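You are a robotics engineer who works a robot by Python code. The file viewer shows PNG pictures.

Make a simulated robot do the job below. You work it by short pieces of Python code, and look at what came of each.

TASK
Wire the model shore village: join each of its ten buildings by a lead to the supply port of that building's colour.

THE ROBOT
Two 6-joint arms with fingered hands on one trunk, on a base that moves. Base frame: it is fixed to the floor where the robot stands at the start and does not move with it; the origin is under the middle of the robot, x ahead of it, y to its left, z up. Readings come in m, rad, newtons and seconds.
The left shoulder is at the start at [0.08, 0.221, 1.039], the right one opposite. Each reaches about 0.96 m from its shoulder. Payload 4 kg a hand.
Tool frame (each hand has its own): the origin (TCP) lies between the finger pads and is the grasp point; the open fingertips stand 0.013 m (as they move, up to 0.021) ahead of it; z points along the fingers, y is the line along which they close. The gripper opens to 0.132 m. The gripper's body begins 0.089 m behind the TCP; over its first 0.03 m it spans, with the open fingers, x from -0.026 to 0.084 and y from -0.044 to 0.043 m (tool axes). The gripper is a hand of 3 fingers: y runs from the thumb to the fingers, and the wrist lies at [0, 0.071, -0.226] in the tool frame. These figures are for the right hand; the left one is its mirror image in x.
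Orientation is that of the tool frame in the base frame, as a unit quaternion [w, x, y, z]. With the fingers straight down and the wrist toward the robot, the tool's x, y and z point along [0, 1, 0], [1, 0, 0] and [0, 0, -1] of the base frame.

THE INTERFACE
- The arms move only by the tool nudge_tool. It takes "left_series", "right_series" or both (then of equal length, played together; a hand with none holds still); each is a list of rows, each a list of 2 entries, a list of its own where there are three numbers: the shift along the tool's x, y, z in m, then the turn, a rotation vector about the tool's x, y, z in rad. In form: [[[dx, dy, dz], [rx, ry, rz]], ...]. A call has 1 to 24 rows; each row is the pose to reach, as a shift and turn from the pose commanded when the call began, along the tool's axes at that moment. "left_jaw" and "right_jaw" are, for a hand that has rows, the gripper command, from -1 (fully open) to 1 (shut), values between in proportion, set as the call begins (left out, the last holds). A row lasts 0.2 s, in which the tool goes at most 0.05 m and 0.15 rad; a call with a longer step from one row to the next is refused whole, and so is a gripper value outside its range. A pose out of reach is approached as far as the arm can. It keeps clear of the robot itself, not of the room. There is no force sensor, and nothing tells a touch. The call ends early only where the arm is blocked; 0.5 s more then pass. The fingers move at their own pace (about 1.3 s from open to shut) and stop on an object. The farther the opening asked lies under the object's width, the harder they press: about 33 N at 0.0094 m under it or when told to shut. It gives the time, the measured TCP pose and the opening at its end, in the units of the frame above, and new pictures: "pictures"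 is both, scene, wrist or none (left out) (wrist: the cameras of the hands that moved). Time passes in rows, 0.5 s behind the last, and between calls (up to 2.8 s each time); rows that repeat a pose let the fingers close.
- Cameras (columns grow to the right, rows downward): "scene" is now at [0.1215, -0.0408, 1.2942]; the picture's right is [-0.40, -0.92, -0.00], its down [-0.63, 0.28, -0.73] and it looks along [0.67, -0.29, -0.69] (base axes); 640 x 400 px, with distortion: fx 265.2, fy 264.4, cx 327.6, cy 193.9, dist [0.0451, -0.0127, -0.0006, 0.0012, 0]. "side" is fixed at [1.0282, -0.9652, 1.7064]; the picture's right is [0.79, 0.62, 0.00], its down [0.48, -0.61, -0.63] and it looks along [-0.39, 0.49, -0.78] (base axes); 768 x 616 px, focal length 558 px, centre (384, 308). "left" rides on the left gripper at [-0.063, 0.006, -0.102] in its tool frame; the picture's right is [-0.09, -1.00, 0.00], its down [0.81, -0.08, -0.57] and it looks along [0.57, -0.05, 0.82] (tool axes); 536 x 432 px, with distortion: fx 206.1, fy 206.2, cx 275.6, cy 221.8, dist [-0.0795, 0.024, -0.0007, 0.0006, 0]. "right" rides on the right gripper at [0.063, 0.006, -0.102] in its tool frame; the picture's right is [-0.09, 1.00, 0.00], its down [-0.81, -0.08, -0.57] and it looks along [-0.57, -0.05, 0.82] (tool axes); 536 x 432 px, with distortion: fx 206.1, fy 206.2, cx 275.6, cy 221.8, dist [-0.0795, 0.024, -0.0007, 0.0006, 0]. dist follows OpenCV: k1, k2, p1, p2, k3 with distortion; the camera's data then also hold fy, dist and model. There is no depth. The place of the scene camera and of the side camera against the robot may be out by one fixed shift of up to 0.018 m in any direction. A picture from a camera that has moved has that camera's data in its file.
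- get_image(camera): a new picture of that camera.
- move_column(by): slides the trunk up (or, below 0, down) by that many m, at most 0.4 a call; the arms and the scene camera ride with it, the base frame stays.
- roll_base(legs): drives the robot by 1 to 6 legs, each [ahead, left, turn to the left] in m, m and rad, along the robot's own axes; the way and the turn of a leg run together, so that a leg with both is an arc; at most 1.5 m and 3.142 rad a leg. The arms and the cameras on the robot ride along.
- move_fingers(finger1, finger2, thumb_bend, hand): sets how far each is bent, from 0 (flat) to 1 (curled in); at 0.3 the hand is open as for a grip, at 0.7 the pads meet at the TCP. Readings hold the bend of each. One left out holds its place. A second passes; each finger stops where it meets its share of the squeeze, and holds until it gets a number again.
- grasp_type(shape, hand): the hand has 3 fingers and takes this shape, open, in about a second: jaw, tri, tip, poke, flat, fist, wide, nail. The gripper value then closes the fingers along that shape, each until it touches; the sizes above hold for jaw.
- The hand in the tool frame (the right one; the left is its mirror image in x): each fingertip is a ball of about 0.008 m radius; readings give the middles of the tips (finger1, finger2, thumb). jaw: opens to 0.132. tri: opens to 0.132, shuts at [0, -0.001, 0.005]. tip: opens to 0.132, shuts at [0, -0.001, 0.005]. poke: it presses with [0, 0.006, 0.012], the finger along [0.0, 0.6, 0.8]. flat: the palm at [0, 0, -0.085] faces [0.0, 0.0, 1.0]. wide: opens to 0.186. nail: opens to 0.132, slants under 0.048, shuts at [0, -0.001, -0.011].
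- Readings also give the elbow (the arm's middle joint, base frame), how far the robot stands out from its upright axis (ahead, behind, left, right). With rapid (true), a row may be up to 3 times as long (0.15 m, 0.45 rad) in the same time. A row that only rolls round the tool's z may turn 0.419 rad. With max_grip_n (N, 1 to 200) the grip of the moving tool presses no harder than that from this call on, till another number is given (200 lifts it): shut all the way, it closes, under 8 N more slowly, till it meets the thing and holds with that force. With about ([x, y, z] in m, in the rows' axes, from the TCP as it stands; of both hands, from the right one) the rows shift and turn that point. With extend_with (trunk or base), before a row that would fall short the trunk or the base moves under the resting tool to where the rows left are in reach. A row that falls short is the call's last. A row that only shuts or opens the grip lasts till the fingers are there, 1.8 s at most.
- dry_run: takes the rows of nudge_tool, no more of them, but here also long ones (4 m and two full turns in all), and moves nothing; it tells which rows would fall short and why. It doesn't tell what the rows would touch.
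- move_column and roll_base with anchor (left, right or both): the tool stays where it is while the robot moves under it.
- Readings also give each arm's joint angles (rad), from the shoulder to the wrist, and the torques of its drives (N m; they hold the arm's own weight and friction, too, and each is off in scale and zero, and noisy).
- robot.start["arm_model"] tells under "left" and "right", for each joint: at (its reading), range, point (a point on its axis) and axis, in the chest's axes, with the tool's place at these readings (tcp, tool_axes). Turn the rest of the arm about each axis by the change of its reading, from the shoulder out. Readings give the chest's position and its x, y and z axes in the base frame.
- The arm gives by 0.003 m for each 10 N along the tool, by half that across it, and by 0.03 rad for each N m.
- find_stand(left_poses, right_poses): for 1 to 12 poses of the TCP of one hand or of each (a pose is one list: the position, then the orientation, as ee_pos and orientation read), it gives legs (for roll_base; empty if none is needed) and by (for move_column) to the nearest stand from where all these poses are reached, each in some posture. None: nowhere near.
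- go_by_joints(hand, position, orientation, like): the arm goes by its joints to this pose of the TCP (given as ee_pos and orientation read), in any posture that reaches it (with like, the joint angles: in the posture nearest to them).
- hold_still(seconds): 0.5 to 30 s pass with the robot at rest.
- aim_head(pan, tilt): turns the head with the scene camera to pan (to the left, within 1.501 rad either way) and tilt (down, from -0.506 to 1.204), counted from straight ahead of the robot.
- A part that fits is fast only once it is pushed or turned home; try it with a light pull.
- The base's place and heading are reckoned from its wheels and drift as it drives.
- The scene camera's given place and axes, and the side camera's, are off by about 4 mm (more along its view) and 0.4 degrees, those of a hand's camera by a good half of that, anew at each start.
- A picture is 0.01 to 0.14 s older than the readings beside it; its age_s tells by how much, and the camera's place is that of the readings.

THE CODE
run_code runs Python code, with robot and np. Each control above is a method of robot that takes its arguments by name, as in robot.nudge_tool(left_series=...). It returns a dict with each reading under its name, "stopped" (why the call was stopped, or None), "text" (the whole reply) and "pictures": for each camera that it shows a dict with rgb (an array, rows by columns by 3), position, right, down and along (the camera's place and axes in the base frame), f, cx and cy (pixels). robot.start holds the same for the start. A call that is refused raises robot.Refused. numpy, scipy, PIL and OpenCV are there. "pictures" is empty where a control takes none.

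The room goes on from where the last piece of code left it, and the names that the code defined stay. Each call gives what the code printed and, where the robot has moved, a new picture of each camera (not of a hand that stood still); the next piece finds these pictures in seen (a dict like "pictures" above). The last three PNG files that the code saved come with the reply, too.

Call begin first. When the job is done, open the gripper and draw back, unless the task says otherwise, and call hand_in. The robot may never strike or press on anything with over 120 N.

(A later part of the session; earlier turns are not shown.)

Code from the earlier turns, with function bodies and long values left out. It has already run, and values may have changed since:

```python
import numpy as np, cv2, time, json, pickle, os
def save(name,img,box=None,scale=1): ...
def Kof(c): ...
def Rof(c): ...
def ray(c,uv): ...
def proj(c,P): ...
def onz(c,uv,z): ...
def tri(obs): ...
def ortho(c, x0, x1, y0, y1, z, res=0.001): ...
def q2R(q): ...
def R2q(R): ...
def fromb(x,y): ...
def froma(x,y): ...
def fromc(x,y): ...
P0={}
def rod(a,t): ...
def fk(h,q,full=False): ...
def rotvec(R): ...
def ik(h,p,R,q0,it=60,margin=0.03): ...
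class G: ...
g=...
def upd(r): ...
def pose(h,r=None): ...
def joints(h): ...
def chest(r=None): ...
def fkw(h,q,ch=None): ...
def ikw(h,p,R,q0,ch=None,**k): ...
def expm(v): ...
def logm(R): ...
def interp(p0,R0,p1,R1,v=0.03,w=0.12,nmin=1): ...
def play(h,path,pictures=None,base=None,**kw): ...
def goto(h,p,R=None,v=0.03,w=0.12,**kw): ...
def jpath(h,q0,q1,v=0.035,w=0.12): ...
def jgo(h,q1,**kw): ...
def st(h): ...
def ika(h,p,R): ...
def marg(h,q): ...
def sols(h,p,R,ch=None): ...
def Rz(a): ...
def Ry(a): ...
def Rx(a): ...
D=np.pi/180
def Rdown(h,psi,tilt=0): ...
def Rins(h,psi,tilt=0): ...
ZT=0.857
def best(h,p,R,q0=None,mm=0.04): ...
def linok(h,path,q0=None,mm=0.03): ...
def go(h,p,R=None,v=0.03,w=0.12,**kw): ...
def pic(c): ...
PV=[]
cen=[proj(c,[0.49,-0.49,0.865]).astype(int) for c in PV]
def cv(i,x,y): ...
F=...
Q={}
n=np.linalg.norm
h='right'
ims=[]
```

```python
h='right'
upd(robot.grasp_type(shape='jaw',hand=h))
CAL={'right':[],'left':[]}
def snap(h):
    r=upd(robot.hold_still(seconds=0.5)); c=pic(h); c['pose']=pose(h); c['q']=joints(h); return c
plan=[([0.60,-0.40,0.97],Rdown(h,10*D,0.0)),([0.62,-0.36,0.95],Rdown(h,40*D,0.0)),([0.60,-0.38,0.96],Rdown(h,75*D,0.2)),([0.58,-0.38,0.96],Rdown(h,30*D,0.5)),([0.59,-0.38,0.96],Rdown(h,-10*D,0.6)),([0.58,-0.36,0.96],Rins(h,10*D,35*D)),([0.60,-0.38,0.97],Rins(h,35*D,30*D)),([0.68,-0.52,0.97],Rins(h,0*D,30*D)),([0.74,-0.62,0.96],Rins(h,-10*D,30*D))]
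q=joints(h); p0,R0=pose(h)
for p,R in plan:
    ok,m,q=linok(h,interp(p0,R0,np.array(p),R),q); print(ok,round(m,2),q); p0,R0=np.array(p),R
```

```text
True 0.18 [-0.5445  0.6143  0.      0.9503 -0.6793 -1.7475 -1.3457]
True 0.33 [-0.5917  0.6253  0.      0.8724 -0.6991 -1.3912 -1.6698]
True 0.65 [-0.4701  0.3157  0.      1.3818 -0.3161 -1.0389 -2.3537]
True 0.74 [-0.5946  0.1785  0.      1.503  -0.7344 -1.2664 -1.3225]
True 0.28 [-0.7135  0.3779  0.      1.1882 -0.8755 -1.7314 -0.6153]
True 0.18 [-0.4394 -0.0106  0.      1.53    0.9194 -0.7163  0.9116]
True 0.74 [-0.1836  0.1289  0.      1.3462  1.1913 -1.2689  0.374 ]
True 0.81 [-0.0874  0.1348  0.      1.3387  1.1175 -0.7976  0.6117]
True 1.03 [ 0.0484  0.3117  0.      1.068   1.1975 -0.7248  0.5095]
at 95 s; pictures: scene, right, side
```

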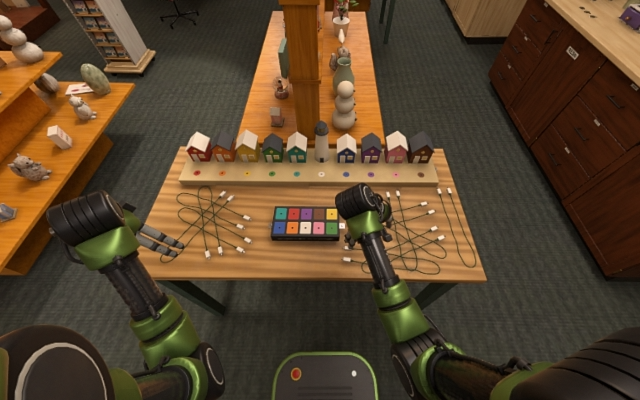

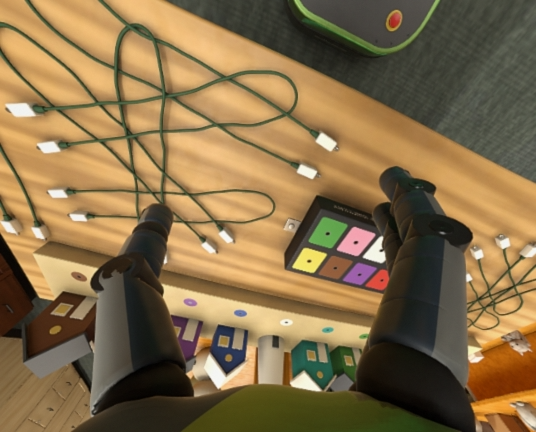

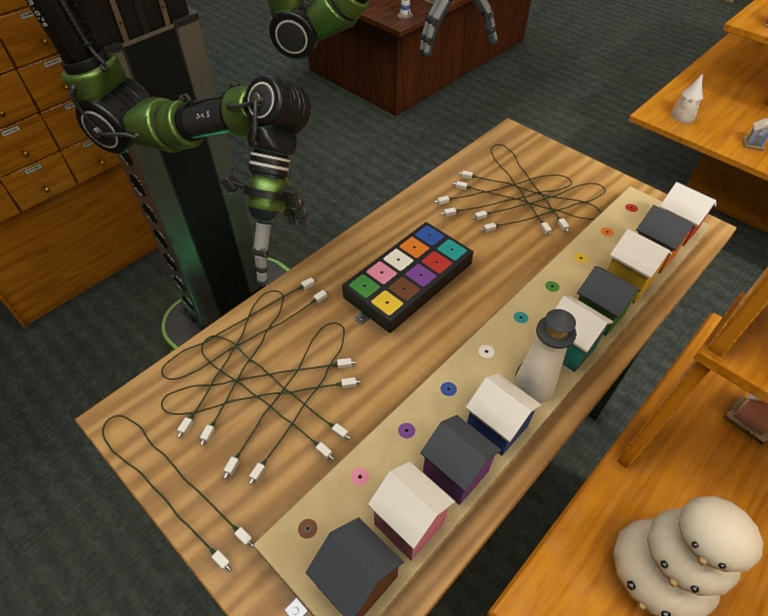

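```python
lib5 = r'''
COL=['red','orange','yellow','green','teal','white','blue','purple','pink','brown']
def tframe():
    a=LM['Hred']; b=LM['Hbrown']; ey=(a-b).copy(); ey[2]=0; ey/=np.linalg.norm(ey)
    ex=np.array([ey[1],-ey[0],0]); o=(a+b)/2; o=np.array([o[0],o[1],0]); return o,np.c_[ex,ey,[0,0,1.]]
def boxes():
    o,R=tframe(); T=lambda p:R.T@(p-o)
    zs=LM['Sred'][2]; zh=LM['Hwhite'][2]
    B=[('table',[-0.42,-0.61,ZT-0.04],[0.21,0.65,ZT]),('base',[-0.042,-0.535,ZT],[0.15,0.535,zh]),('houses',[0.035,-0.53,ZT],[0.135,0.53,zh+0.115])]
    w=T(LM['Hwhite']); B.append(('light',[0.04,w[1]-0.038,ZT],[0.13,w[1]+0.038,zh+0.2]))
    S_=np.array([T(LM['S'+c]) for c in COL])
    B.append(('supply',[S_[:,0].min()-0.031,S_[:,1].min()-0.031,ZT],[S_[:,0].max()+0.031,S_[:,1].max()+0.031,zs]))
    for k in DONE:
        p=T(LM[k]); B.append((k,[p[0]-0.008,p[1]-0.008,p[2]],[p[0]+0.008,p[1]+0.008,p[2]+0.04]))
    return B
def handspheres(h,mode):
    sg=1 if h=='right' else -1
    L=[]
    def chain(pts,rs):
        for i in range(len(pts)-1):
            for t in (0,0.5): L.append(np.r_[np.array(pts[i])*(1-t)+np.array(pts[i+1])*t,rs[i]*(1-t)+rs[i+1]*t])
        L.append(np.r_[pts[-1],rs[-1]])
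    if mode=='open':
        for x in (0.012,-0.012): chain([(x,0.074,0.005),(x,0.068,-0.035),(x,0.035,-0.09)],[0.008,0.012,0.014])
        chain([(0,-0.075,0.004),(0,-0.068,-0.03),(0,-0.035,-0.09)],[0.008,0.012,0.014])
    else:
        chain([(0.012,0.015,0.005),(0.012,0.028,-0.006),(0.012,0.046,-0.03),(0.012,0.035,-0.09)],[0.008,0.009,0.012,0.014])
        if mode=='pinch': chain([(-0.012,-0.022,-0.044),(-0.012,-0.005,-0.033),(-0.012,0.022,-0.035),(-0.012,0.035,-0.09)],[0.008,0.009,0.012,0.014])
        else: chain([(-0.012,0.015,0.005),(-0.012,0.028,-0.006),(-0.012,0.046,-0.03),(-0.012,0.035,-0.09)],[0.008,0.009,0.012,0.014])
        chain([(0,-0.016,0.004),(0,-0.028,-0.008),(0,-0.046,-0.03),(0,-0.035,-0.09)],[0.008,0.009,0.012,0.014])
    for y in (-0.02,0.02): L.append(np.r_[0,y,-0.113,0.03])
    L.append(np.r_[0.063,0.006,-0.108,0.024]); L.append(np.r_[0.035,0.006,-0.125,0.024])
    L.append(np.r_[0,0.015,-0.155,0.04]); L.append(np.r_[0,0.04,-0.19,0.045]); L.append(np.r_[0,0.071,-0.226,0.06])
    L=np.array(L); L[:,0]*=sg; return L
def spheres(h,p,R,mode,q=None,ch=None):
    L=handspheres(h,mode); P=L[:,:3]@R.T+p; r=L[:,3]
    if q is not None:
        c,Rc=ch or chest(); _,_,pts,_=fk(h,q,True); pts=pts@Rc.T+c
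        ex=[pts[4]*(1-t)+pts[2]*t for t in np.linspace(0.15,1,7)]+[pts[2]*(1-t)+pts[1]*t for t in (0.2,0.4,0.6,0.8)]
        P=np.vstack([P,ex]); r=np.r_[r,[0.045,0.045,0.045,0.055,0.06,0.065,0.07],[0.06]*4]
    return P,r
def clear(h,p,R,mode,q=None,skip=(),ch=None,B=None):
    P,r=spheres(h,p,R,mode,q,ch); o,Rt=tframe(); Q=(P-o)@Rt; bestv=(9,None,None)
    for n,lo,hi in (B or boxes()):
        if n in skip: continue
        d=np.linalg.norm(np.maximum(np.maximum(np.array(lo)-Q,Q-np.array(hi)),0),axis=1)-r
        i=d.argmin()
        if d[i]<bestv[0]: bestv=(float(d[i]),n,int(i))
    return bestv
def other(h): return 'left' if h=='right' else 'right'
MODE=globals().get('MODE',{'left':'open','right':'open'})
def check(h,path,mode=None,q0=None,skip=(),ch=None,arms=True):
    mode=mode or MODE[h]; q=joints(h) if q0 is None else q0; wm=9; wc=(9,None,None); wa=9; B=boxes()
    oh=other(h); PO,rO=spheres(oh,*pose(oh),MODE[oh],joints(oh))
    for p,R in path:
        so=sols(h,p,R,ch)
        if not so: return dict(m=-9,c=wc,a=wa,q=q)
        m,qn=min(so,key=lambda s:np.abs(s[1]-q).sum())
        if np.abs(qn-q).max()>0.8: return dict(m=-8,c=wc,a=wa,q=qn)
        q=qn; wm=min(wm,m); c=clear(h,p,R,mode,q,skip,ch,B)
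        if c[0]<wc[0]: wc=c
        if arms:
            P,r=spheres(h,p,R,mode,q,ch); wa=min(wa,float((np.linalg.norm(P[:,None]-PO[None],axis=2)-r[:,None]-rO[None]).min()))
    return dict(m=round(wm,3),c=(round(wc[0],4),)+wc[1:],a=round(wa,3),q=q)
def go(h,p,R=None,v=0.03,w=0.12,cmin=0.008,skip=(),**kw):
    p0,R0=pose(h)
    if R is None: R=R0
    path=interp(p0,R0,np.array(p,float),R,v,w)
    k=check(h,path,skip=skip)
    if k['m']<0.02 or k['c'][0]<cmin or k['a']<0.01: raise RuntimeError('path refused: %s'%k)
    return play(h,path,**kw)
def snap(h,wait=0.5):
    if wait: upd(robot.hold_still(seconds=wait))
    c=pic(h); c['pose']=pose(h); c['q']=joints(h); c['hand']=h; c['tips']=np.array(g.r[h+'_fingertips']); return c
'''
open('/workdir/lib5.py','w').write(lib5); exec(lib5)
LM={k:v+np.array([0,0,-0.004]) for k,v in P0.items() if k[0] in 'HS'}
DONE=[]; ZT=0.852
print(boxes())
h='right'
plan=plan[:5]+[([0.56,-0.42,1.03],Rdown(h,10*D,0.3)),([0.56,-0.42,1.03],Rdown(h,-30*D,0.3)),([0.56,-0.42,1.03],Rins(h,10*D,35*D))]+plan[5:]
q=joints(h); p0,R0=pose(h)
for p,R in plan:
    k=check(h,interp(p0,R0,np.array(p),R),q0=q); q=k['q']; print(k); p0,R0=np.array(p),R
```

```text
[('table', [-0.42, -0.61, 0.8119999999999999], [0.21, 0.65, 0.852]), ('base', [-0.042, -0.535, 0.852], [0.15, 0.535, np.float64(0.8878318052999961)]), ('houses', [0.035, -0.53, 0.852], [0.135, 0.53, np.float64(1.002831805299996)]), ('light', [0.04, np.float64(-0.08936629607185717), 0.852], [0.13, np.float64(-0.013366296071857173), np.float64(1.087831805299996)]), ('supply', [np.float64(-0.29188505246346774), np.float64(-0.12479217375914839), 0.852], [np.float64(-0.16912289095616628), np.float64(0.1288724498330695), np.float64(0.8936570626956517)])]
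{'m': 0.177, 'c': (0.0633, 'supply', 0), 'a': 0.249, 'q': array([-0.5445,  0.6143,  0.    ,  0.9503, -0.6793, -1.7475, -1.3457])}
{'m': 0.328, 'c': (0.0433, 'supply', 0), 'a': 0.23, 'q': array([-0.5917,  0.6253,  0.    ,  0.8724, -0.6991, -1.3912, -1.6698])}
{'m': 0.648, 'c': (0.0453, 'supply', 0), 'a': 0.237, 'q': array([-0.4701,  0.3157,  0.    ,  1.3818, -0.3161, -1.0389, -2.3537])}
{'m': 0.741, 'c': (0.0491, 'supply', 0), 'a': 0.241, 'q': array([-0.5946,  0.1785,  0.    ,  1.503 , -0.7344, -1.2664, -1.3225])}
{'m': 0.276, 'c': (0.0471, 'supply', 0), 'a': 0.175, 'q': array([-0.7135,  0.3779,  0.    ,  1.1882, -0.8755, -1.7314, -0.6153])}
{'m': 0.21, 'c': (0.0648, 'supply', 0), 'a': 0.195, 'q': array([-0.5829,  0.2923,  0.    ,  1.6041, -0.7762, -1.7968, -1.3586])}
{'m': -0.197, 'c': (0.12, 'supply', 0), 'a': 0.236, 'q': array([-0.5931,  0.475 ,  0.    ,  1.3269, -0.7083, -2.2042, -0.7419])}
{'m': -0.264, 'c': (0.101, 'supply', 10), 'a': 0.243, 'q': array([-0.2931, -0.117 ,  0.    ,  1.8448,  0.864 , -0.9612,  1.0054])}
{'m': 0.792, 'c': (0.0456, 'supply', 5), 'a': 0.284, 'q': array([-0.4394, -0.0106,  0.    ,  1.53  ,  0.9194, -0.7163,  0.9116])}
{'m': 0.738, 'c': (0.0478, 'supply', 5), 'a': 0.296, 'q': array([-0.1836,  0.1289,  0.    ,  1.3462,  1.1913, -1.2689,  0.374 ])}
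{'m': 0.809, 'c': (0.0555, 'supply', 5), 'a': 0.315, 'q': array([-0.0874,  0.1348,  0.    ,  1.3387,  1.1175, -0.7976,  0.6117])}
{'m': 1.033, 'c': (0.0623, 'base', 5), 'a': 0.325, 'q': array([ 0.0484,  0.3117,  0.    ,  1.068 ,  1.1975, -0.7248,  0.5095])}
at 95 s; pictures: none, as the robot has not moved
```

```python
lib6 = r'''
def resample(path,p0,R0,v,w):
    out=[]; pl,Rl=p0,R0; prev=None
    for p,R in path:
        if prev is not None and (np.linalg.norm(p-pl)>v or np.linalg.norm(logm(R@Rl.T))>w):
            out.append(prev); pl,Rl=prev
        prev=(p,R)
    out.append(prev); return out
def plan_travel(h,p,R,z=None,mode=None,start=None,v=0.03,w=0.13,cmin=0.01,skip=(),ch=None,verbose=False):
    p=np.array(p,float); p0,R0,q0=start or (pose(h)+(joints(h),))
    cands=[]
    zs=[z] if z is not None else [0,0.98,1.03,1.08,1.14]
    for zz in zs:
        a=p0.copy(); a[2]=max(a[2],zz); b=p.copy(); b[2]=max(b[2],zz)
        up=interp(p0,R0,a,R0,v,w) if a[2]>p0[2]+1e-4 else []
        dn=interp(b,R,p,R,v,w) if b[2]>p[2]+1e-4 else []
        mids=[interp(a,R0,b,R,v,w)]
        sa=sols(h,a,R0,ch); sb=sols(h,b,R,ch)
        if sa and sb:
            qa=min(sa,key=lambda s:np.abs(s[1]-q0).sum())[1]
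            for m,qb in sb:
                if m<0.02 or qa[5]*qb[5]<0: continue
                ts=np.linspace(0,1,150)[1:]; J=[fkw(h,qa+(qb-qa)*t,ch) for t in ts]
                J[-1]=(b,R)
                mids.append(resample([(a+(b-a)*t,j[1]) for t,j in zip(ts,J)],a,R0,v,w))
                mids.append(resample(J,a,R0,v,w))
        for mid in mids:
            path=up+mid+dn; k=check(h,path,mode,q0,skip,ch)
            if verbose: print(zz,len(path),k)
            if k['m']>0.025 and k['c'][0]>cmin and k['a']>0.015: return path,k
            cands.append(k)
    return None,cands
def travel(h,p,R,z=None,v=0.03,w=0.13,cmin=0.01,skip=(),**kw):
    path,k=plan_travel(h,p,R,z,v=v,w=w,cmin=cmin,skip=skip)
    if path is None: raise RuntimeError('no travel: %s'%[(c['m'],c['c'],c['a']) for c in k])
    return play(h,path,**kw)
'''
open('/workdir/lib6.py','w').write(lib6); exec(lib6)
h='right'
del plan[5:8]
for p,R in plan:
    travel(h,p,R); CAL[h].append(snap(h)); st(h)
ims=[c['rgb'] for c in CAL[h]]
save('v1.png',np.vstack([np.hstack(ims[3*i:3*i+3]) for i in range(3)]),None,0.8)
```

```text
right [ 0.5987 -0.3984  0.9701] z [-0.0033 -0.0083 -1.    ] x [-0.9848 -0.1734  0.0047] q [-0.553  0.611  0.     0.96  -0.682 -1.759 -1.347] w 0.1318 t 97.5
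right [ 0.6195 -0.361   0.9498] z [-0.0019 -0.0007 -1.    ] x [-0.7674 -0.6412  0.0019] q [-0.595  0.613  0.     0.901 -0.695 -1.405 -1.676] w 0.1318 t 100.2
right [ 0.599  -0.3816  0.9627] z [ 0.0592  0.1938 -0.9793] x [-0.2491 -0.9471 -0.2025] q [-0.473  0.304  0.     1.407 -0.314 -1.044 -2.354] w 0.1318 t 102.2
right [ 0.58   -0.38    0.9588] z [ 0.4106  0.2415 -0.8793] x [-0.7598 -0.4426 -0.4763] q [-0.599  0.178  0.     1.504 -0.73  -1.269 -1.326] w 0.1318 t 104.6
right [ 0.5898 -0.379   0.9612] z [ 0.5533 -0.0999 -0.827 ] x [-0.8136  0.1485 -0.5622] q [-0.717  0.377  0.     1.194 -0.873 -1.74  -0.613] w 0.1318 t 106.9
right [ 0.579  -0.3604  0.9583] z [ 0.8085  0.1461 -0.57  ] x [0.5614 0.0988 0.8216] q [-0.442 -0.014  0.     1.529  0.922 -0.71   0.908] w 0.1318 t 113.6
right [ 0.6007 -0.3811  0.9696] z [ 0.7098  0.491  -0.505 ] x [0.4147 0.2882 0.8631] q [-0.192  0.126  0.     1.353  1.183 -1.258  0.387] w 0.1318 t 115.4
right [ 0.6806 -0.5201  0.9707] z [ 0.8669  0.0062 -0.4985] x [ 0.4985 -0.0013  0.8669] q [-0.089  0.136  0.     1.34   1.121 -0.799  0.611] w 0.1318 t 117.7
right [ 0.7416 -0.617   0.9603] z [ 0.8538 -0.1525 -0.4978] x [ 0.4906 -0.0844  0.8673] q [ 0.038  0.311  0.     1.073  1.187 -0.714  0.52 ] w 0.1318 t 119.5
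at 120 s; pictures: scene, right, side, v1.png
```

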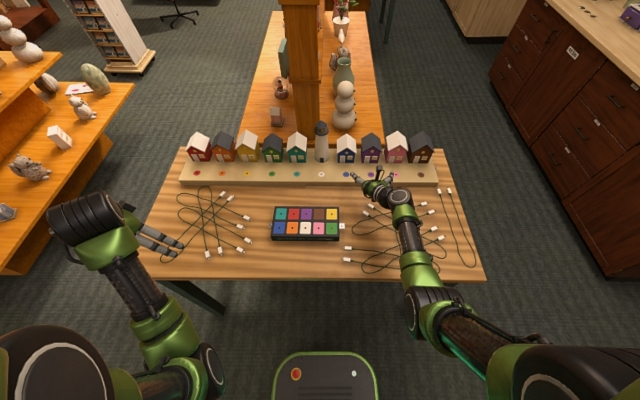

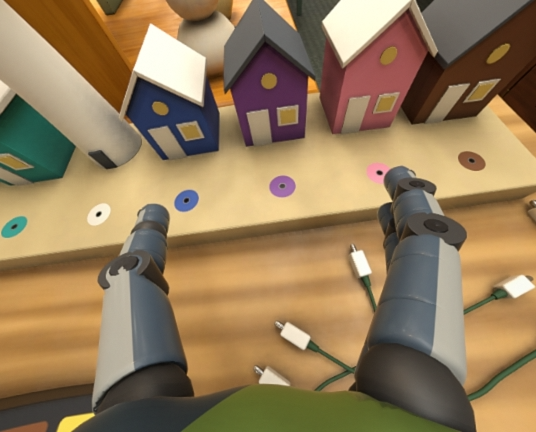

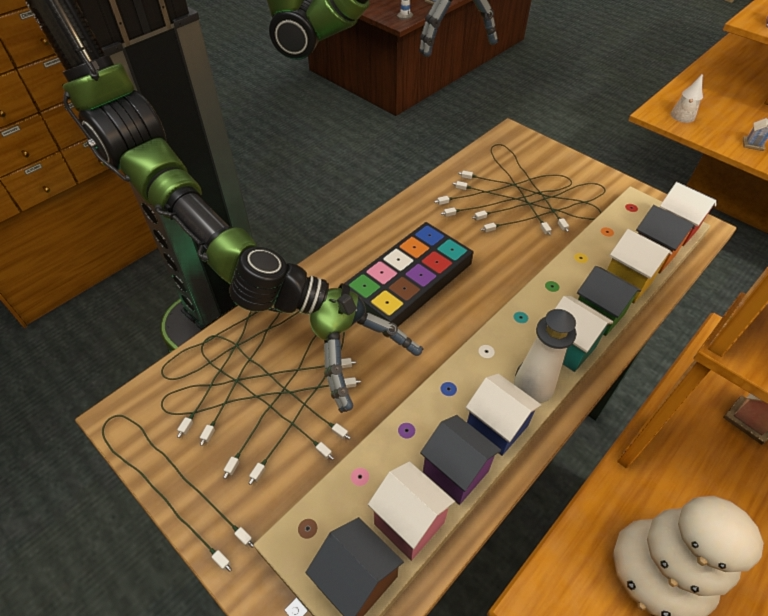

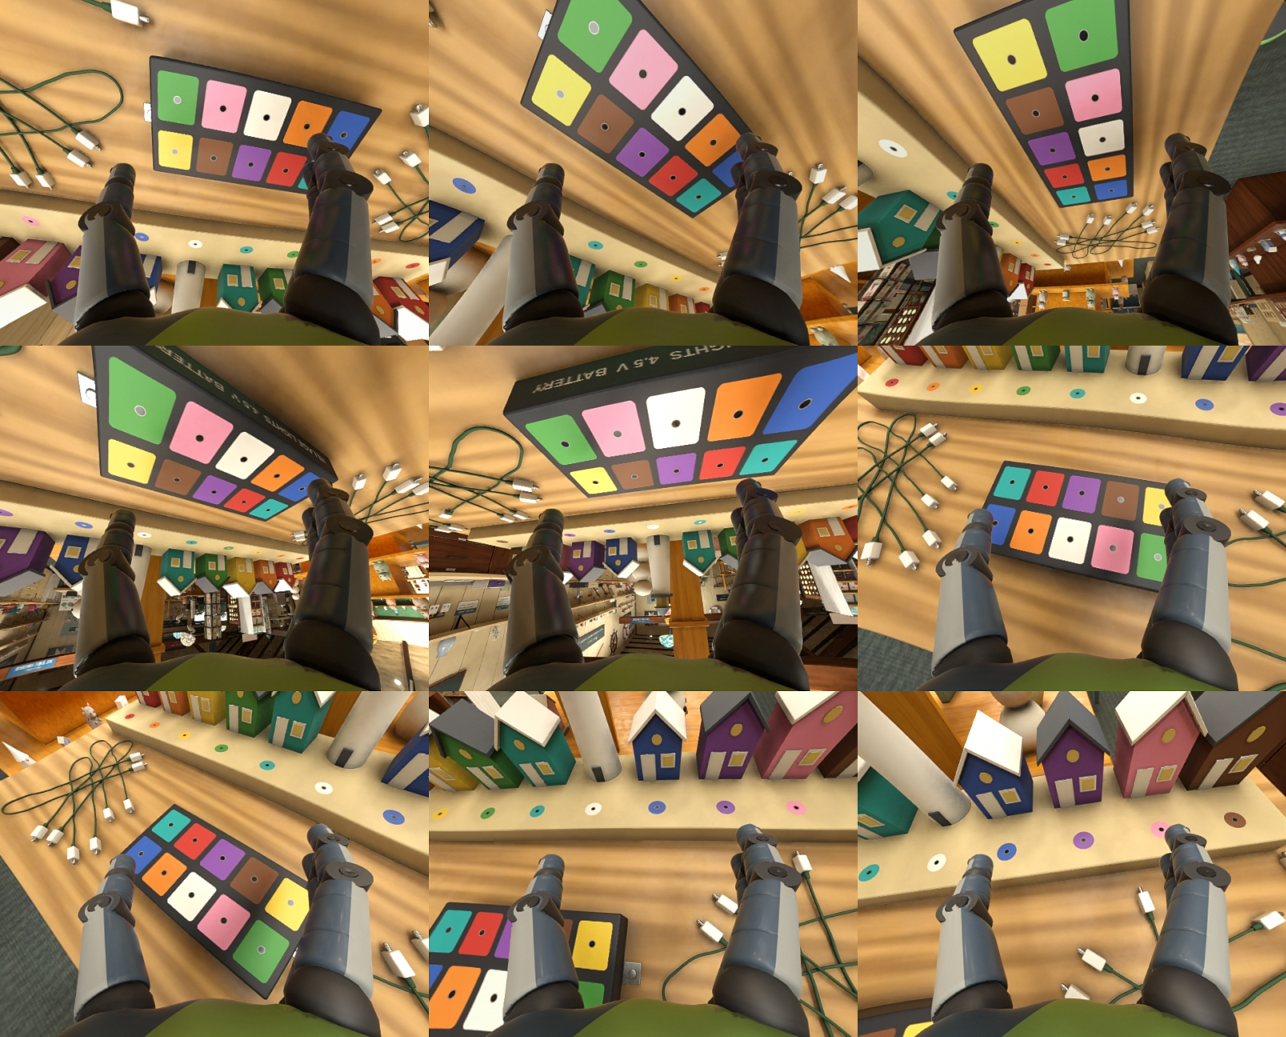

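```python
travel('right',[0.42,-0.80,1.08],Rins('right',10*D,45*D))
h='left'
plan=[([0.62,-0.26,0.97],Rdown(h,-20*D,0.0)),([0.63,-0.31,0.95],Rdown(h,-50*D,0.0)),([0.61,-0.29,0.96],Rdown(h,-85*D,0.2)),([0.59,-0.29,0.96],Rdown(h,-40*D,0.5)),([0.60,-0.30,0.96],Rdown(h,0*D,0.6)),([0.59,-0.32,0.96],Rins(h,-20*D,35*D)),([0.61,-0.29,0.97],Rins(h,-45*D,30*D)),([0.74,-0.20,0.96],Rins(h,-10*D,30*D)),([0.78,-0.02,0.96],Rins(h,5*D,30*D))]
for p,R in plan:
    try:
        travel(h,p,R); CAL[h].append(snap(h)); st(h)
    except RuntimeError as e: print(e)
pickle.dump(CAL,open('cal.pkl','wb'))
```

```text
Traceback (most recent call last):
  File "code18", line 2, in <module>
    travel('right',[0.42,-0.80,1.08],Rins('right',10*D,45*D))
    ~~~~~~^^^^^^^^^^^^^^^^^^^^^^^^^^^^^^^^^^^^^^^^^^^^^^^^^^^
RuntimeError: no travel: [(-0.122, (0.0825, 'base', 5), 0.329), (-0.122, (0.0795, 'base', 5), 0.328), (-0.122, (0.0827, 'base', 5), 0.328), (-0.122, (0.0877, 'houses', 10), 0.328), (-0.19, (0.0877, 'houses', 10), 0.328)]
at 120 s; pictures: none, as the robot has not moved
```

```python
for pp in ([0.50,-0.85,1.08],[0.55,-0.9,1.08]):
  for psi in (-20,10,30):
    print(pp,psi,sols('right',pp,Rins('right',psi*D,30*D)))
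travel('right',[0.52,-0.88,1.08],Rins('right',10*D,25*D))
h='left'
plan=[([0.62,-0.26,0.97],Rdown(h,-20*D,0.0)),([0.63,-0.31,0.95],Rdown(h,-50*D,0.0)),([0.61,-0.29,0.96],Rdown(h,-85*D,0.2)),([0.59,-0.29,0.96],Rdown(h,-40*D,0.5)),([0.60,-0.30,0.96],Rdown(h,0*D,0.6)),([0.59,-0.32,0.96],Rins(h,-20*D,35*D)),([0.61,-0.29,0.97],Rins(h,-45*D,30*D)),([0.74,-0.20,0.96],Rins(h,-10*D,30*D)),([0.78,-0.02,0.96],Rins(h,5*D,30*D))]
for p,R in plan:
    try:
        travel(h,p,R); CAL[h].append(snap(h)); st(h)
    except RuntimeError as e: print(e)
pickle.dump(CAL,open('cal.pkl','wb'))
```

```text
[0.5, -0.85, 1.08] -20 [(0.6160197821521014, array([ 0.7541, -0.0853,  0.    ,  1.9068,  1.1102, -1.3911,  0.7094])), (0.5697881154659523, array([ 0.7541, -0.0853,  0.    ,  1.9068, -2.0314,  1.3911, -2.4322]))]
[0.5, -0.85, 1.08] 10 [(0.061050366515846166, array([ 0.8638,  0.1751,  0.    ,  1.6044,  1.2302, -1.9461,  0.433 ])), (0.061050366515846166, array([ 0.8638,  0.1751,  0.    ,  1.6044, -1.9114,  1.9461, -2.7086]))]
[0.5, -0.85, 1.08] 30 [(-0.2226505417653959, array([ 0.8534,  0.3763,  0.    ,  1.322 ,  1.1744, -2.2298,  0.2082])), (-0.2226505417653959, array([ 0.8534,  0.3763,  0.    ,  1.322 , -1.9672,  2.2298, -2.9334]))]
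[0.55, -0.9, 1.08] -20 [(0.6339342423560239, array([ 0.7449,  0.1008,  0.    ,  1.6984,  1.1111, -1.3732,  0.6931])), (0.5534312194781315, array([ 0.7449,  0.1008,  0.    ,  1.6984, -2.0305,  1.3732, -2.4485]))]
[0.55, -0.9, 1.08] 10 [(0.10884919245098157, array([ 0.8414,  0.37  ,  0.    ,  1.3315,  1.2024, -1.8983,  0.3632])), (0.10884919245098157, array([ 0.8414,  0.37  ,  0.    ,  1.3315, -1.9392,  1.8983, -2.7784]))]
[0.55, -0.9, 1.08] 30 [(-0.14494965959991868, array([ 0.835 ,  0.6093,  0.    ,  0.9461,  1.0865, -2.1521,  0.059 ])), (-0.14494965959991868, array([ 0.835 ,  0.6093,  0.    ,  0.9461, -2.0551,  2.1521, -3.0825]))]
left [ 0.6188 -0.2626  0.9693] z [-0.0016  0.0023 -1.    ] x [ 0.9395 -0.3426 -0.0023] q [-0.253  0.4    0.     1.299 -0.702 -1.66  -1.66 ] w 0.1318 t 127.2
left [ 0.6323 -0.3092  0.9518] z [-0.0025 -0.0054 -1.    ] x [ 0.6469 -0.7626  0.0025] q [-0.307  0.377  0.     1.286 -0.623 -1.344 -1.998] w 0.1318 t 129.4
left [ 0.6083 -0.2879  0.9583] z [ 0.0152 -0.1979 -0.9801] x [ 0.0808 -0.9768  0.1985] q [-0.129  0.175  0.     1.574 -0.047 -1.028 -2.765] w 0.1318 t 131.4
left [ 0.5904 -0.2917  0.9601] z [ 0.3706 -0.3024 -0.8782] x [ 0.6707 -0.567   0.4782] q [-0.243  0.003  0.     1.717 -0.565 -1.08  -1.651] w 0.1318 t 134.4
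left [ 0.6009 -0.2991  0.9624] z [ 0.5656 -0.0051 -0.8247] x [0.8247 0.0037 0.5656] q [-0.436  0.131  0.     1.538 -0.88  -1.573 -0.869] w 0.1318 t 136.5
left [ 0.5899 -0.3219  0.958 ] z [ 0.7693 -0.2788 -0.5749] x [-0.5409  0.1948 -0.8182] q [-0.023 -0.091  0.     1.613  1.077 -1.072  0.63 ] w 0.1318 t 142.7
left [ 0.6092 -0.289   0.9706] z [ 0.6152 -0.6125 -0.4963] x [-0.3501  0.3518 -0.8681] q [ 0.213  0.134  0.     1.342  1.169 -1.634  0.222] w 0.1318 t 144.5
left [ 0.7411 -0.1986  0.9614] z [ 0.8498 -0.1526 -0.5046] x [-0.4958  0.0938 -0.8634] q [ 0.213  0.265  0.     1.143  1.204 -1.054  0.394] w 0.1318 t 146.8
left [ 0.7781 -0.0219  0.9574] z [ 0.8617  0.0825 -0.5006] x [-0.4984 -0.047  -0.8657] q [ 0.456  0.429  0.     0.887  1.264 -0.995  0.3  ] w 0.1318 t 150.1
at 150 s; pictures: scene, right, left, side
```

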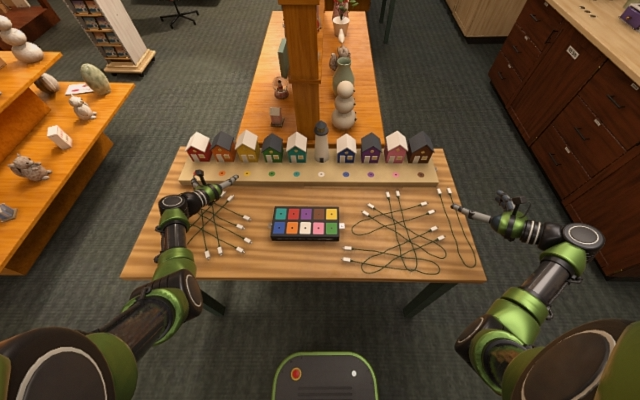

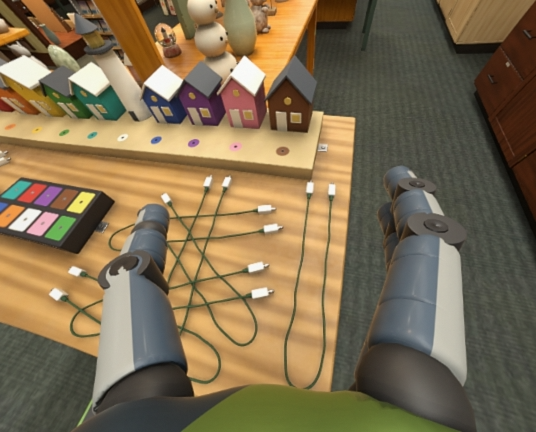

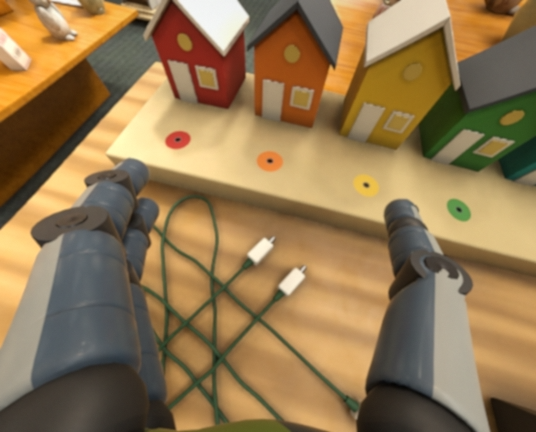

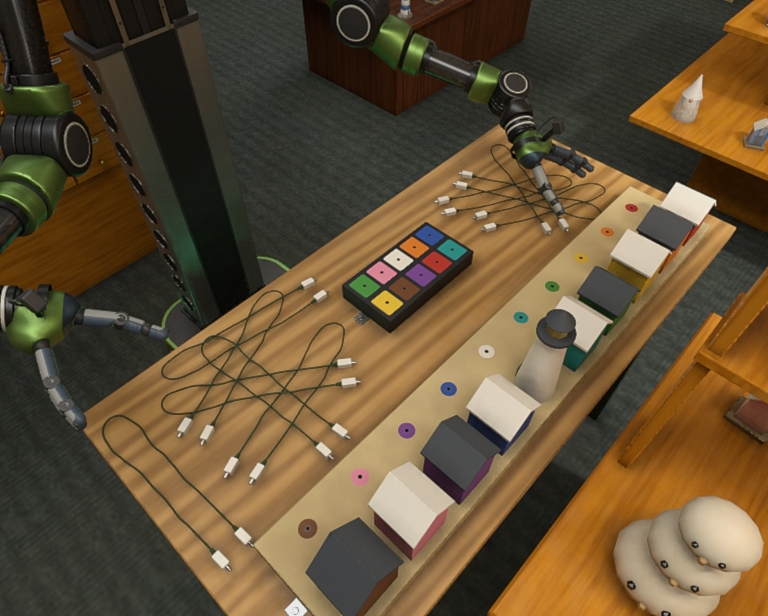

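```python
lib7 = r'''
from scipy.optimize import least_squares
from scipy import ndimage as ndi
def patch(c,P,half=0.02,res=0.00025):
    n=int(half/res); o=np.arange(-n,n+1)*res
    Y,X=np.meshgrid(-o,-o)
    W=np.c_[P[0]+X.ravel(),P[1]+Y.ravel(),np.full(X.size,P[2])]
    uv=proj(c,W).astype(np.float32).reshape(X.shape+(2,))
    return cv2.remap(c['rgb'],uv[...,0],uv[...,1],cv2.INTER_CUBIC),W.reshape(X.shape+(3,)),uv
def handmask(c):
    m=np.zeros(c['rgb'].shape[:2],np.uint8)
    poly=np.array([[(135,198),(175,198),(200,390),(350,385),(370,200),(385,160),(440,165),(475,230),(480,432),(85,432),(88,260)]],np.int32)
    L=np.array([[(135,198),(175,198),(196,432),(85,432),(88,260)]],np.int32); Rr=np.array([[(345,432),(372,200),(382,160),(440,165),(475,230),(480,432)]],np.int32)
    cv2.fillPoly(m,L,1); cv2.fillPoly(m,Rr,1); m[380:]=1
    if c.get('hand')=='left': m=np.roll(m[:,::-1],15,axis=1); m[:,:150][160:]=1
    return m
def findhole(c,P,search=0.008,mask=None,show=False):
    res=0.00025
    Q=(P-c['position'])@Rof(c)
    if Q[2]<0.03 or np.hypot(Q[0],Q[1])>1.7*Q[2]: return None
    im,W,uv=patch(c,P,search+0.011,res); H,Wd=c['rgb'].shape[:2]
    f=im.astype(np.float32); n=im.shape[0]//2
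    k=int(0.0095/res); yy,xx=np.mgrid[-k:k+1,-k:k+1]; rr=np.hypot(xx,yy)*res
    ann=((rr>0.0048)&(rr<0.0092)).astype(np.float32); ann/=ann.sum()
    disc=(rr<0.0028).astype(np.float32); disc/=disc.sum()
    mu=cv2.filter2D(f,-1,ann); var=(cv2.filter2D(f*f,-1,ann)-mu*mu).sum(2)
    dd=(cv2.filter2D(f*f,-1,disc)-2*mu*cv2.filter2D(f,-1,disc)+mu*mu).sum(2)
    sc_=dd/(var+30)
    s=int(search/res); sub=sc_[n-s:n+s+1,n-s:n+s+1]; i,j=np.unravel_index(sub.argmax(),sub.shape); i+=n-s; j+=n-s
    score=float(sc_[i,j]); col=mu[i,j]
    d=np.linalg.norm(f-col,axis=2); Y,X=np.mgrid[:im.shape[0],:im.shape[1]]; ci,cj=float(i),float(j)
    for it in range(4):
        m=np.hypot(Y-ci,X-cj)*res<0.0052
        top=np.percentile(d[np.hypot(Y-ci,X-cj)*res<0.003],40)
        w=np.clip((d/top-0.25)/0.5,0,1)*m
        if w.sum()<1: return None
        ci=(w*Y).sum()/w.sum(); cj=(w*X).sum()/w.sum()
    Pw=np.array([P[0]-(ci-n)*res,P[1]-(cj-n)*res,P[2]]); u=proj(c,Pw)
    if not(6<u[0]<Wd-6 and 6<u[1]<H-6): return None
    if mask is not None and mask[int(u[1]),int(u[0])]: return None
    out=dict(uv=u,P=Pw,score=score,col=col,dist=float(np.linalg.norm(Q)))
    if show:
        im=im.copy(); cv2.drawMarker(im,(int(round(cj)),int(round(ci))),(0,255,255),cv2.MARKER_CROSS,9,1); out['im']=im
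    return out
def fixcam(c,x):
    c=dict(c); R=Rof(c); R2=R@expm(x[3:6]); c['position']=np.array(c['position'])+R@x[:3]
    c['right'],c['down'],c['along']=R2.T; return c
'''
open('/workdir/lib7.py','w').write(lib7); exec(lib7)
OBS=[]
for h in CAL:
    for i,c in enumerate(CAL[h]):
        m=handmask(c)
        for k,P in LM.items():
            if np.linalg.norm(P-c['position'])>0.33: continue
            o=findhole(c,P,0.011,m)
            if o and o['score']>8: OBS.append((h,i,k,o['uv'],o['score'],o['P']-P))
print(len(OBS))
keys=sorted({o[2] for o in OBS}); print(keys)
def resid(x,OBS):
    he={'right':x[:6],'left':x[6:12]}; L=x[12:].reshape(-1,3); out=[]
    cams={(h,i):fixcam(CAL[h][i],he[h]) for h in CAL for i in range(len(CAL[h]))}
    for h,i,k,uv,s,_ in OBS: out.append(proj(cams[h,i],L[keys.index(k)])-uv)
    pri=[x[:3]/0.004,x[3:6]/0.008,x[6:9]/0.004,x[9:12]/0.008,(L-np.array([LM[k] for k in keys])).ravel()/0.02]
    zs=[L[j,2] for j,k in enumerate(keys) if k[0]=='S']; zh=[L[j,2] for j,k in enumerate(keys) if k[0]=='H']
    pri+=[(zs-np.mean(zs))/0.0005,(zh-np.mean(zh))/0.0005]
    return np.r_[np.ravel(out),np.concatenate(pri)*0.4]
x0=np.r_[np.zeros(12),np.array([LM[k] for k in keys]).ravel()]
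sol=least_squares(resid,x0,args=(OBS,),loss='soft_l1',f_scale=0.5,x_scale=0.001)
e=resid(sol.x,OBS)[:2*len(OBS)].reshape(-1,2)
print(sol.x[:12]); print(np.median(np.linalg.norm(e,axis=1)))
for h in CAL:
    for i in range(len(CAL[h])):
        ii=[j for j,o in enumerate(OBS) if o[0]==h and o[1]==i]; print(h,i,len(ii),np.median(e[ii],0).round(2),np.linalg.norm(e[ii],axis=1).max().round(2))
for k,p in zip(keys,sol.x[12:].reshape(-1,3)): print(k,p,p-LM[k])
```

```text
44
['Hbrown', 'Hgreen', 'Horange', 'Hpink', 'Hpurple', 'Hred', 'Hteal', 'Hyellow', 'Sblue', 'Sbrown', 'Sgreen', 'Sorange', 'Spink', 'Spurple', 'Sred', 'Steal', 'Swhite', 'Syellow']
[ 0.0025 -0.0027  0.0009 -0.0031 -0.0024 -0.0046  0.0024  0.0016  0.0113  0.0018  0.0023  0.0016]
0.2005694217334643
numpy/_core/fromnumeric.py:3860: RuntimeWarning: Mean of empty slice.
  return _methods._mean(a, axis=axis, dtype=dtype,
numpy/_core/_methods.py:136: RuntimeWarning: invalid value encountered in divide
  ret = um.true_divide(
Traceback (most recent call last):
  File "code20", line 75, in <module>
    ii=[j for j,o in enumerate(OBS) if o[0]==h and o[1]==i]; print(h,i,len(ii),np.median(e[ii],0).round(2),np.linalg.norm(e[ii],axis=1).max().round(2))
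                                                                                                           ~~~~~~~~~~~~~~~~~~~~~~~~~~~~~~~~^^
ValueError: zero-size array to reduction operation maximum which has no identity
at 150 s; pictures: none, as the robot has not moved
```

```python
for k,p in zip(keys,sol.x[12:].reshape(-1,3)): print(k,p,p-LM[k])
dm=np.median([p-LM[k] for k,p in zip(keys,sol.x[12:].reshape(-1,3))],0)
LM={k:v+dm for k,v in LM.items()}
HE={'right':sol.x[:6].copy(),'left':np.zeros(6)}
for rep in range(2):
    OBS=[]
    for h in CAL:
        for i,c in enumerate(CAL[h]):
            m=handmask(c); c2=fixcam(c,HE[h])
            for k,P in LM.items():
                if np.linalg.norm(P-c['position'])>0.33: continue
                o=findhole(c2,P,0.009 if rep==0 else 0.003,m)
                if o and o['score']>5: OBS.append((h,i,k,o['uv'],o['score'],o['P']-P))
    keys=sorted({o[2] for o in OBS}); print(len(OBS),len(keys))
    x0=np.r_[HE['right'],HE['left'],np.array([LM[k] for k in keys]).ravel()]
    sol=least_squares(resid,x0,args=(OBS,),loss='soft_l1',f_scale=0.5,x_scale=0.001)
    HE={'right':sol.x[:6].copy(),'left':sol.x[6:12].copy()}
    for k,p in zip(keys,sol.x[12:].reshape(-1,3)): LM[k]=p.copy()
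e=resid(sol.x,OBS)[:2*len(OBS)].reshape(-1,2)
print(HE); print(np.median(np.linalg.norm(e,axis=1)))
for h in CAL:
    for i in range(len(CAL[h])):
        ii=[j for j,o in enumerate(OBS) if o[0]==h and o[1]==i]
        if ii: print(h,i,len(ii),np.median(e[ii],0).round(2),np.linalg.norm(e[ii],axis=1).max().round(2))
for k in LM: print(k,LM[k],sum(o[2]==k for o in OBS))
```

```text
Hbrown [ 0.7916 -0.8477  0.8842] [-0.0019 -0.0188 -0.0058]
Hgreen [ 0.8523 -0.2191  0.8841] [ 0.0032 -0.0163 -0.0043]
Horange [ 0.8734 -0.0114  0.8842] [ 0.005  -0.0168 -0.0036]
Hpink [ 0.804  -0.742   0.8842] [ 0.0014 -0.0171 -0.0053]
Hpurple [ 0.8144 -0.6366  0.8842] [ 0.0025 -0.0168 -0.0045]
Hred [0.8847 0.0926 0.8842] [ 0.0069 -0.0172 -0.0035]
Hteal [ 0.8436 -0.3233  0.8842] [ 0.004  -0.0173 -0.0035]
Hyellow [ 0.8619 -0.115   0.8842] [ 0.0033 -0.0167 -0.0036]
Sblue [ 0.5885 -0.2544  0.8915] [ 0.0039 -0.0157 -0.003 ]
Sbrown [ 0.6338 -0.4021  0.8913] [ 0.0016 -0.0152 -0.0026]
Sgreen [ 0.5698 -0.4436  0.8914] [ 0.0015 -0.0141 -0.0026]
Sorange [ 0.5839 -0.3016  0.8915] [ 0.0032 -0.0156 -0.0024]
Spink [ 0.5746 -0.3965  0.8914] [ 0.0021 -0.0151 -0.0022]
Spurple [ 0.6386 -0.3549  0.8914] [ 0.0025 -0.0155 -0.0023]
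Sred [ 0.6432 -0.3075  0.8913] [ 0.0028 -0.016  -0.0024]
Steal [ 0.6477 -0.2602  0.8912] [ 0.0029 -0.0161 -0.0025]
Swhite [ 0.5793 -0.3491  0.8915] [ 0.0024 -0.0154 -0.0019]
Syellow [ 0.6294 -0.4501  0.891 ] [ 0.0018 -0.0151 -0.0028]
145 19
<string>:35: RuntimeWarning: invalid value encountered in divide
Traceback (most recent call last):
  File "code21", line 13, in <module>
    o=findhole(c2,P,0.009 if rep==0 else 0.003,m)
IndexError: index -1 is out of bounds for axis 0 with size 0
at 150 s; pictures: none, as the robot has not moved
```

```python
lib7=lib7.replace("        top=np.percentile(d[np.hypot(Y-ci,X-cj)*res<0.003],40)\n","        top=np.percentile(d[np.hypot(Y-ci,X-cj)*res<0.003],40)\n        if not top>3: return None\n")
open('/workdir/lib7.py','w').write(lib7); exec(lib7)
for rep in range(1):
    OBS=[]
    for h in CAL:
        for i,c in enumerate(CAL[h]):
            m=handmask(c); c2=fixcam(c,HE[h])
            for k,P in LM.items():
                if np.linalg.norm(P-c['position'])>0.33: continue
                o=findhole(c2,P,0.004,m)
                if o and o['score']>4: OBS.append((h,i,k,o['uv'],o['score'],o['P']-P))
    keys=sorted({o[2] for o in OBS}); print(len(OBS),len(keys))
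    x0=np.r_[HE['right'],HE['left'],np.array([LM[k] for k in keys]).ravel()]
    sol=least_squares(resid,x0,args=(OBS,),loss='soft_l1',f_scale=0.5,x_scale=0.001)
    HE={'right':sol.x[:6].copy(),'left':sol.x[6:12].copy()}
    for k,p in zip(keys,sol.x[12:].reshape(-1,3)): LM[k]=p.copy()
e=resid(sol.x,OBS)[:2*len(OBS)].reshape(-1,2)
print(HE); print(np.median(np.linalg.norm(e,axis=1)))
for h in CAL:
    for i in range(len(CAL[h])):
        ii=[j for j,o in enumerate(OBS) if o[0]==h and o[1]==i]
        if ii: print(h,i,len(ii),np.median(e[ii],0).round(2),np.linalg.norm(e[ii],axis=1).max().round(2))
for k in LM: print(k,LM[k],sum(o[2]==k for o in OBS))
```

```text
146 19
{'right': array([ 0.0025, -0.0005,  0.0006,  0.    ,  0.001 ,  0.0001]), 'left': array([ 0.0039,  0.0008,  0.0094, -0.0031, -0.0052,  0.0066])}
0.7514040217859397
right 0 8 [-0.3  1. ] 1.39
right 1 9 [-0.17  0.1 ] 0.47
right 2 11 [0.02 0.34] 0.98
right 3 9 [ 0.45 -0.14] 1.07
right 4 10 [-0.01  0.17] 0.67
right 5 7 [-0.47 -0.54] 0.95
right 6 9 [ 0.04 -1.56] 1.8
right 7 7 [0.54 0.33] 0.95
right 8 4 [-0.49 -0.13] 0.76
left 0 7 [-0.88  0.67] 1.58
left 1 8 [1.38 0.29] 2.12
left 2 11 [-0.54 -0.17] 0.94
left 3 9 [-0.78  0.1 ] 0.98
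left 4 9 [ 0.29 -1.39] 1.98
left 5 9 [0.2  1.07] 1.47
left 6 10 [ 0.5  -0.02] 0.84
left 7 5 [ 0.32 -0.48] 1.5
left 8 4 [-0.22  0.15] 0.79
Hred [0.8851 0.0932 0.8853] 1
Horange [ 0.873  -0.0108  0.8861] 2
Hyellow [ 0.8623 -0.1149  0.8857] 2
Hgreen [ 0.8523 -0.2196  0.8851] 3
Hteal [ 0.8416 -0.3229  0.8856] 2
Hwhite [ 0.8327 -0.4278  0.884 ] 3
Hblue [ 0.8214 -0.5331  0.8851] 2
Hpurple [ 0.8105 -0.6377  0.8852] 2
Hpink [ 0.8053 -0.7409  0.8866] 0
Hbrown [ 0.788  -0.8468  0.8853] 1
Steal [ 0.6482 -0.2596  0.8907] 14
Sred [ 0.6432 -0.3076  0.8908] 15
Spurple [ 0.6378 -0.3555  0.8911] 15
Sbrown [ 0.6328 -0.4034  0.891 ] 13
Syellow [ 0.628  -0.4509  0.8911] 12
Sblue [ 0.5886 -0.2531  0.8909] 9
Sorange [ 0.5834 -0.3013  0.8908] 15
Swhite [ 0.5783 -0.3492  0.891 ] 14
Spink [ 0.5733 -0.3971  0.8912] 13
Sgreen [ 0.5683 -0.4448  0.8911] 8
at 150 s; pictures: none, as the robot has not moved
```

```python
VK=[(h,i) for h in CAL for i in range(len(CAL[h]))]
def fixcam2(c,x,vp=None,intr=None):
    c=dict(c); R=Rof(c); pos=np.array(c['position'])
    if vp is not None:
        p=c['pose'][0]; Rv=expm(vp[3:]); pos=p+vp[:3]+Rv@(pos-p); R=Rv@R
    c['position']=pos+R@x[:3]; R2=R@expm(x[3:6]); c['right'],c['down'],c['along']=R2.T
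    if intr is not None:
        c['f']*=1+intr[0]; c['fy']*=1+intr[0]; c['cx']+=intr[1]*200; c['cy']+=intr[2]*200; c['dist']=c['dist']+np.array([intr[3],0,0,0,0])
    return c
nL=len(keys)
def resid2(x,sp,sr,si):
    he={'right':x[:6],'left':x[6:12]}; it={'right':x[12:16],'left':x[16:20]}; L=x[20:20+3*nL].reshape(-1,3); V=x[20+3*nL:].reshape(-1,6); out=[]
    for j,(h,i) in enumerate(VK):
        c=fixcam2(CAL[h][i],he[h],V[j],it[h]); oo=[o for o in OBS if o[0]==h and o[1]==i]
        out.append((proj(c,L[[keys.index(o[2]) for o in oo]])-np.array([o[3] for o in oo])).ravel()/0.2)
    zs=[L[j,2] for j,k in enumerate(keys) if k[0]=='S']; zh=[L[j,2] for j,k in enumerate(keys) if k[0]=='H']
    pri=[x[:3]/0.003,x[3:6]/0.005,x[6:9]/0.003,x[9:12]/0.005,x[12:20]/si,(V[:,:3]/sp).ravel(),(V[:,3:]/sr).ravel(),(zs-np.mean(zs))/0.0002,(zh-np.mean(zh))/0.0002,(L-np.array([LM[k] for k in keys])).ravel()/0.03]
    return np.r_[np.concatenate(out),np.concatenate(pri)]
x0=np.r_[np.zeros(20),np.array([LM[k] for k in keys]).ravel(),np.zeros(6*len(VK))]
for si in (1e-5,0.01):
    s2=least_squares(resid2,x0,args=(0.0005,0.002,si),x_scale=0.001,max_nfev=20)
    e=s2.fun[:2*len(OBS)].reshape(-1,2)*0.2
    print('si',si,'cost',s2.cost,'med',np.median(np.linalg.norm(e,axis=1)),'max',np.linalg.norm(e,axis=1).max()); print(s2.x[:6],s2.x[6:12],s2.x[12:20])
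print(s2.x[20+3*nL:].reshape(-1,6)*1000)
for h in CAL:
    for c in CAL[h][:3]:
        p,R=c['pose']; print(h,R.T@(c['position']-p),logm(R.T@Rof(c)))
```

```text
si 1e-05 cost 55.6350436899107 med 0.06638419208189404 max 0.26933256741639605
[ 0.0026 -0.0015  0.0002 -0.0048  0.0004 -0.0018] [ 0.0028  0.0009  0.0099 -0.0012 -0.0004  0.0052] [ 0. -0. -0. -0.  0. -0. -0.  0.]
si 0.01 cost 50.885058690531054 med 0.056532337141440445 max 0.2592650435233536
[ 0.0023 -0.0018  0.0003 -0.0024 -0.0009 -0.0022] [ 0.0027  0.0008  0.0093 -0.0007 -0.001   0.0051] [-0.0002 -0.0034 -0.0036 -0.0001  0.0028 -0.0013 -0.0008  0.0016]
[[ 1.0484 -0.1234 -0.3698 -0.1845 -1.0618 -0.2663]
 [ 0.2543  0.016  -0.0727  0.0121 -0.6411  0.7888]
 [-0.2306 -0.0286  0.5109  0.3743 -1.1546 -0.0558]
 [-0.3303  0.3079  0.0138 -0.1684 -0.2359  0.2183]
 [-0.0704 -0.0353  0.6227  0.1264  0.3396  0.3157]
 [ 0.1814  0.3053  0.3187  0.624  -0.1392  0.4105]
 [ 0.8842  0.4791  0.6588  0.7529 -1.3637 -0.6711]
 [-0.0075 -0.5166 -0.3714 -0.603   0.7994 -1.8336]
 [ 0.2491  0.3992  0.2608  0.3873 -0.5864  0.4918]
 [-0.0994 -1.1195 -0.6364 -1.0025  0.5634  0.6385]
 [ 0.9249  0.6537  0.0948 -0.1103  0.1818  0.4929]
 [-0.5345 -0.1391  0.0597 -0.378   0.8214 -0.3478]
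 [-0.6351 -0.267   0.504   0.3109 -0.3976 -1.3333]
 [-0.2378  0.2593 -1.4423  1.2851  0.8317 -1.1136]
 [-1.1687 -0.1696 -0.7372 -0.6352  1.1528 -0.1845]
 [-0.6477  0.1052  0.4584 -0.4709  0.8136 -1.3246]
 [ 0.5989 -0.3527  0.2943 -0.262  -0.9796 -0.3322]
 [-0.1794  0.2274 -0.1668 -0.2471  0.5113  0.5649]]
right [ 0.0643  0.0051 -0.1038] [-0.4628 -0.5058  1.6047]
right [ 0.0645  0.006  -0.1041] [-0.4639 -0.5098  1.6073]
right [ 0.0631  0.0055 -0.1022] [-0.4634 -0.5075  1.6087]
left [-0.0634  0.0051 -0.1034] [-0.4639  0.5092 -1.6058]
left [-0.0643  0.008  -0.103 ] [-0.4627  0.5113 -1.6047]
left [-0.0626  0.0049 -0.1039] [-0.4629  0.508  -1.6055]
at 150 s; pictures: none, as the robot has not moved
```

```python
s2=least_squares(resid2,x0,args=(0.0007,0.0015,1e-5),x_scale=0.001,max_nfev=20)
V=s2.x[20+3*nL:].reshape(-1,6)
NOM={}
for h in CAL:
    ts=np.array([c['pose'][1].T@(c['position']-c['pose'][0]) for c in CAL[h]]); rs=np.array([logm(c['pose'][1].T@Rof(c)) for c in CAL[h]])
    print(h,ts.mean(0),ts.std(0),rs.mean(0),rs.std(0)); NOM[h]=(ts.mean(0),expm(rs.mean(0)))
d=[]
for j,(h,i) in enumerate(VK):
    c=CAL[h][i]; p,R=c['pose']; dp=p+R@NOM[h][0]-c['position']; pf,Rf=fkw(h,c['q'])
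    d.append(np.r_[V[j,:3],dp,pf-p]); 
d=np.array(d); print(d*1000); print(np.corrcoef(d[:,:3].ravel(),d[:,3:6].ravel())[0,1], d.std(0))
print(s2.x[:12])
```

```text
right [ 0.0641  0.0058 -0.1026] [0.0008 0.001  0.0009] [-0.4635 -0.5081  1.6064] [0.0009 0.0013 0.0013]
left [-0.0636  0.0064 -0.1028] [0.0011 0.0012 0.0007] [-0.4636  0.5089 -1.6063] [0.0005 0.0013 0.0011]
[[ 1.0601 -0.0811 -0.444   0.1079  0.7544 -1.259  -1.0473 -0.7839  1.4959]
 [ 0.1307 -0.0298  0.0421  0.387   0.1262 -1.4865 -1.5892 -0.4961  2.4746]
 [-0.3762 -0.0893  0.6916 -0.5487 -0.8983  0.1379 -0.5566  0.2588  1.0185]
 [-0.4621  0.2984  0.1299 -0.7414  0.0681 -1.2154 -1.1673 -0.1353  0.7819]
 [-0.0753 -0.0452  0.5834 -0.4669  1.3694  1.01   -0.9279 -2.3552 -0.0477]
 [ 0.2702  0.244   0.2762 -0.4439  0.9377 -0.3728  0.1835 -1.0237  0.8562]
 [ 1.099   0.5506  0.4785  0.5652 -0.1686  0.8373 -0.7822  1.6169  0.5622]
 [ 0.0646 -0.5539 -0.5735 -1.3558 -0.3169 -0.7232  0.7274  0.3469  1.5967]
 [ 0.1705  0.7764  0.2998 -0.7555  2.5204 -0.0267  0.1827 -0.1665  1.8336]
 [-0.0939 -1.2025 -0.6936 -0.655  -1.1754 -0.5626 -0.5305  1.145   0.6398]
 [ 0.9504  0.6416  0.17    1.6498  0.4982 -0.2264 -1.5977  2.215   1.5789]
 [-0.5207 -0.2515  0.1457 -1.5869  0.619  -1.2592 -0.1532  0.2773  1.4322]
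 [-0.6357 -0.3031  0.6144 -1.2517  0.9211 -0.471  -0.1791  0.5326  1.2403]
 [-0.2879  0.2921 -1.4129 -0.0699  1.5881 -0.9355 -0.8175  0.4281  0.6769]
 [-1.3049 -0.3789 -0.8182 -1.5172 -0.4002 -1.6884 -0.6031  1.9457  1.2147]
 [-0.847  -0.1298  0.4507 -1.3586  0.2402  0.1258 -0.875   1.639   0.3259]
 [ 0.8428 -0.2071  0.2938  0.0083  0.7245  0.984  -1.3059  0.5772 -0.2838]
 [ 0.0161  0.4697 -0.2353 -1.0124  1.0861 -0.4996 -1.5457  1.9186  1.2973]]
0.5802837350125069 [0.0007 0.0005 0.0006 0.0008 0.0009 0.0008 0.0006 0.0012 0.0007]
[ 0.0025 -0.0015  0.0001 -0.005   0.0008 -0.0022  0.0026  0.0009  0.0098 -0.0012 -0.0002  0.0051]
at 150 s; pictures: none, as the robot has not moved
```

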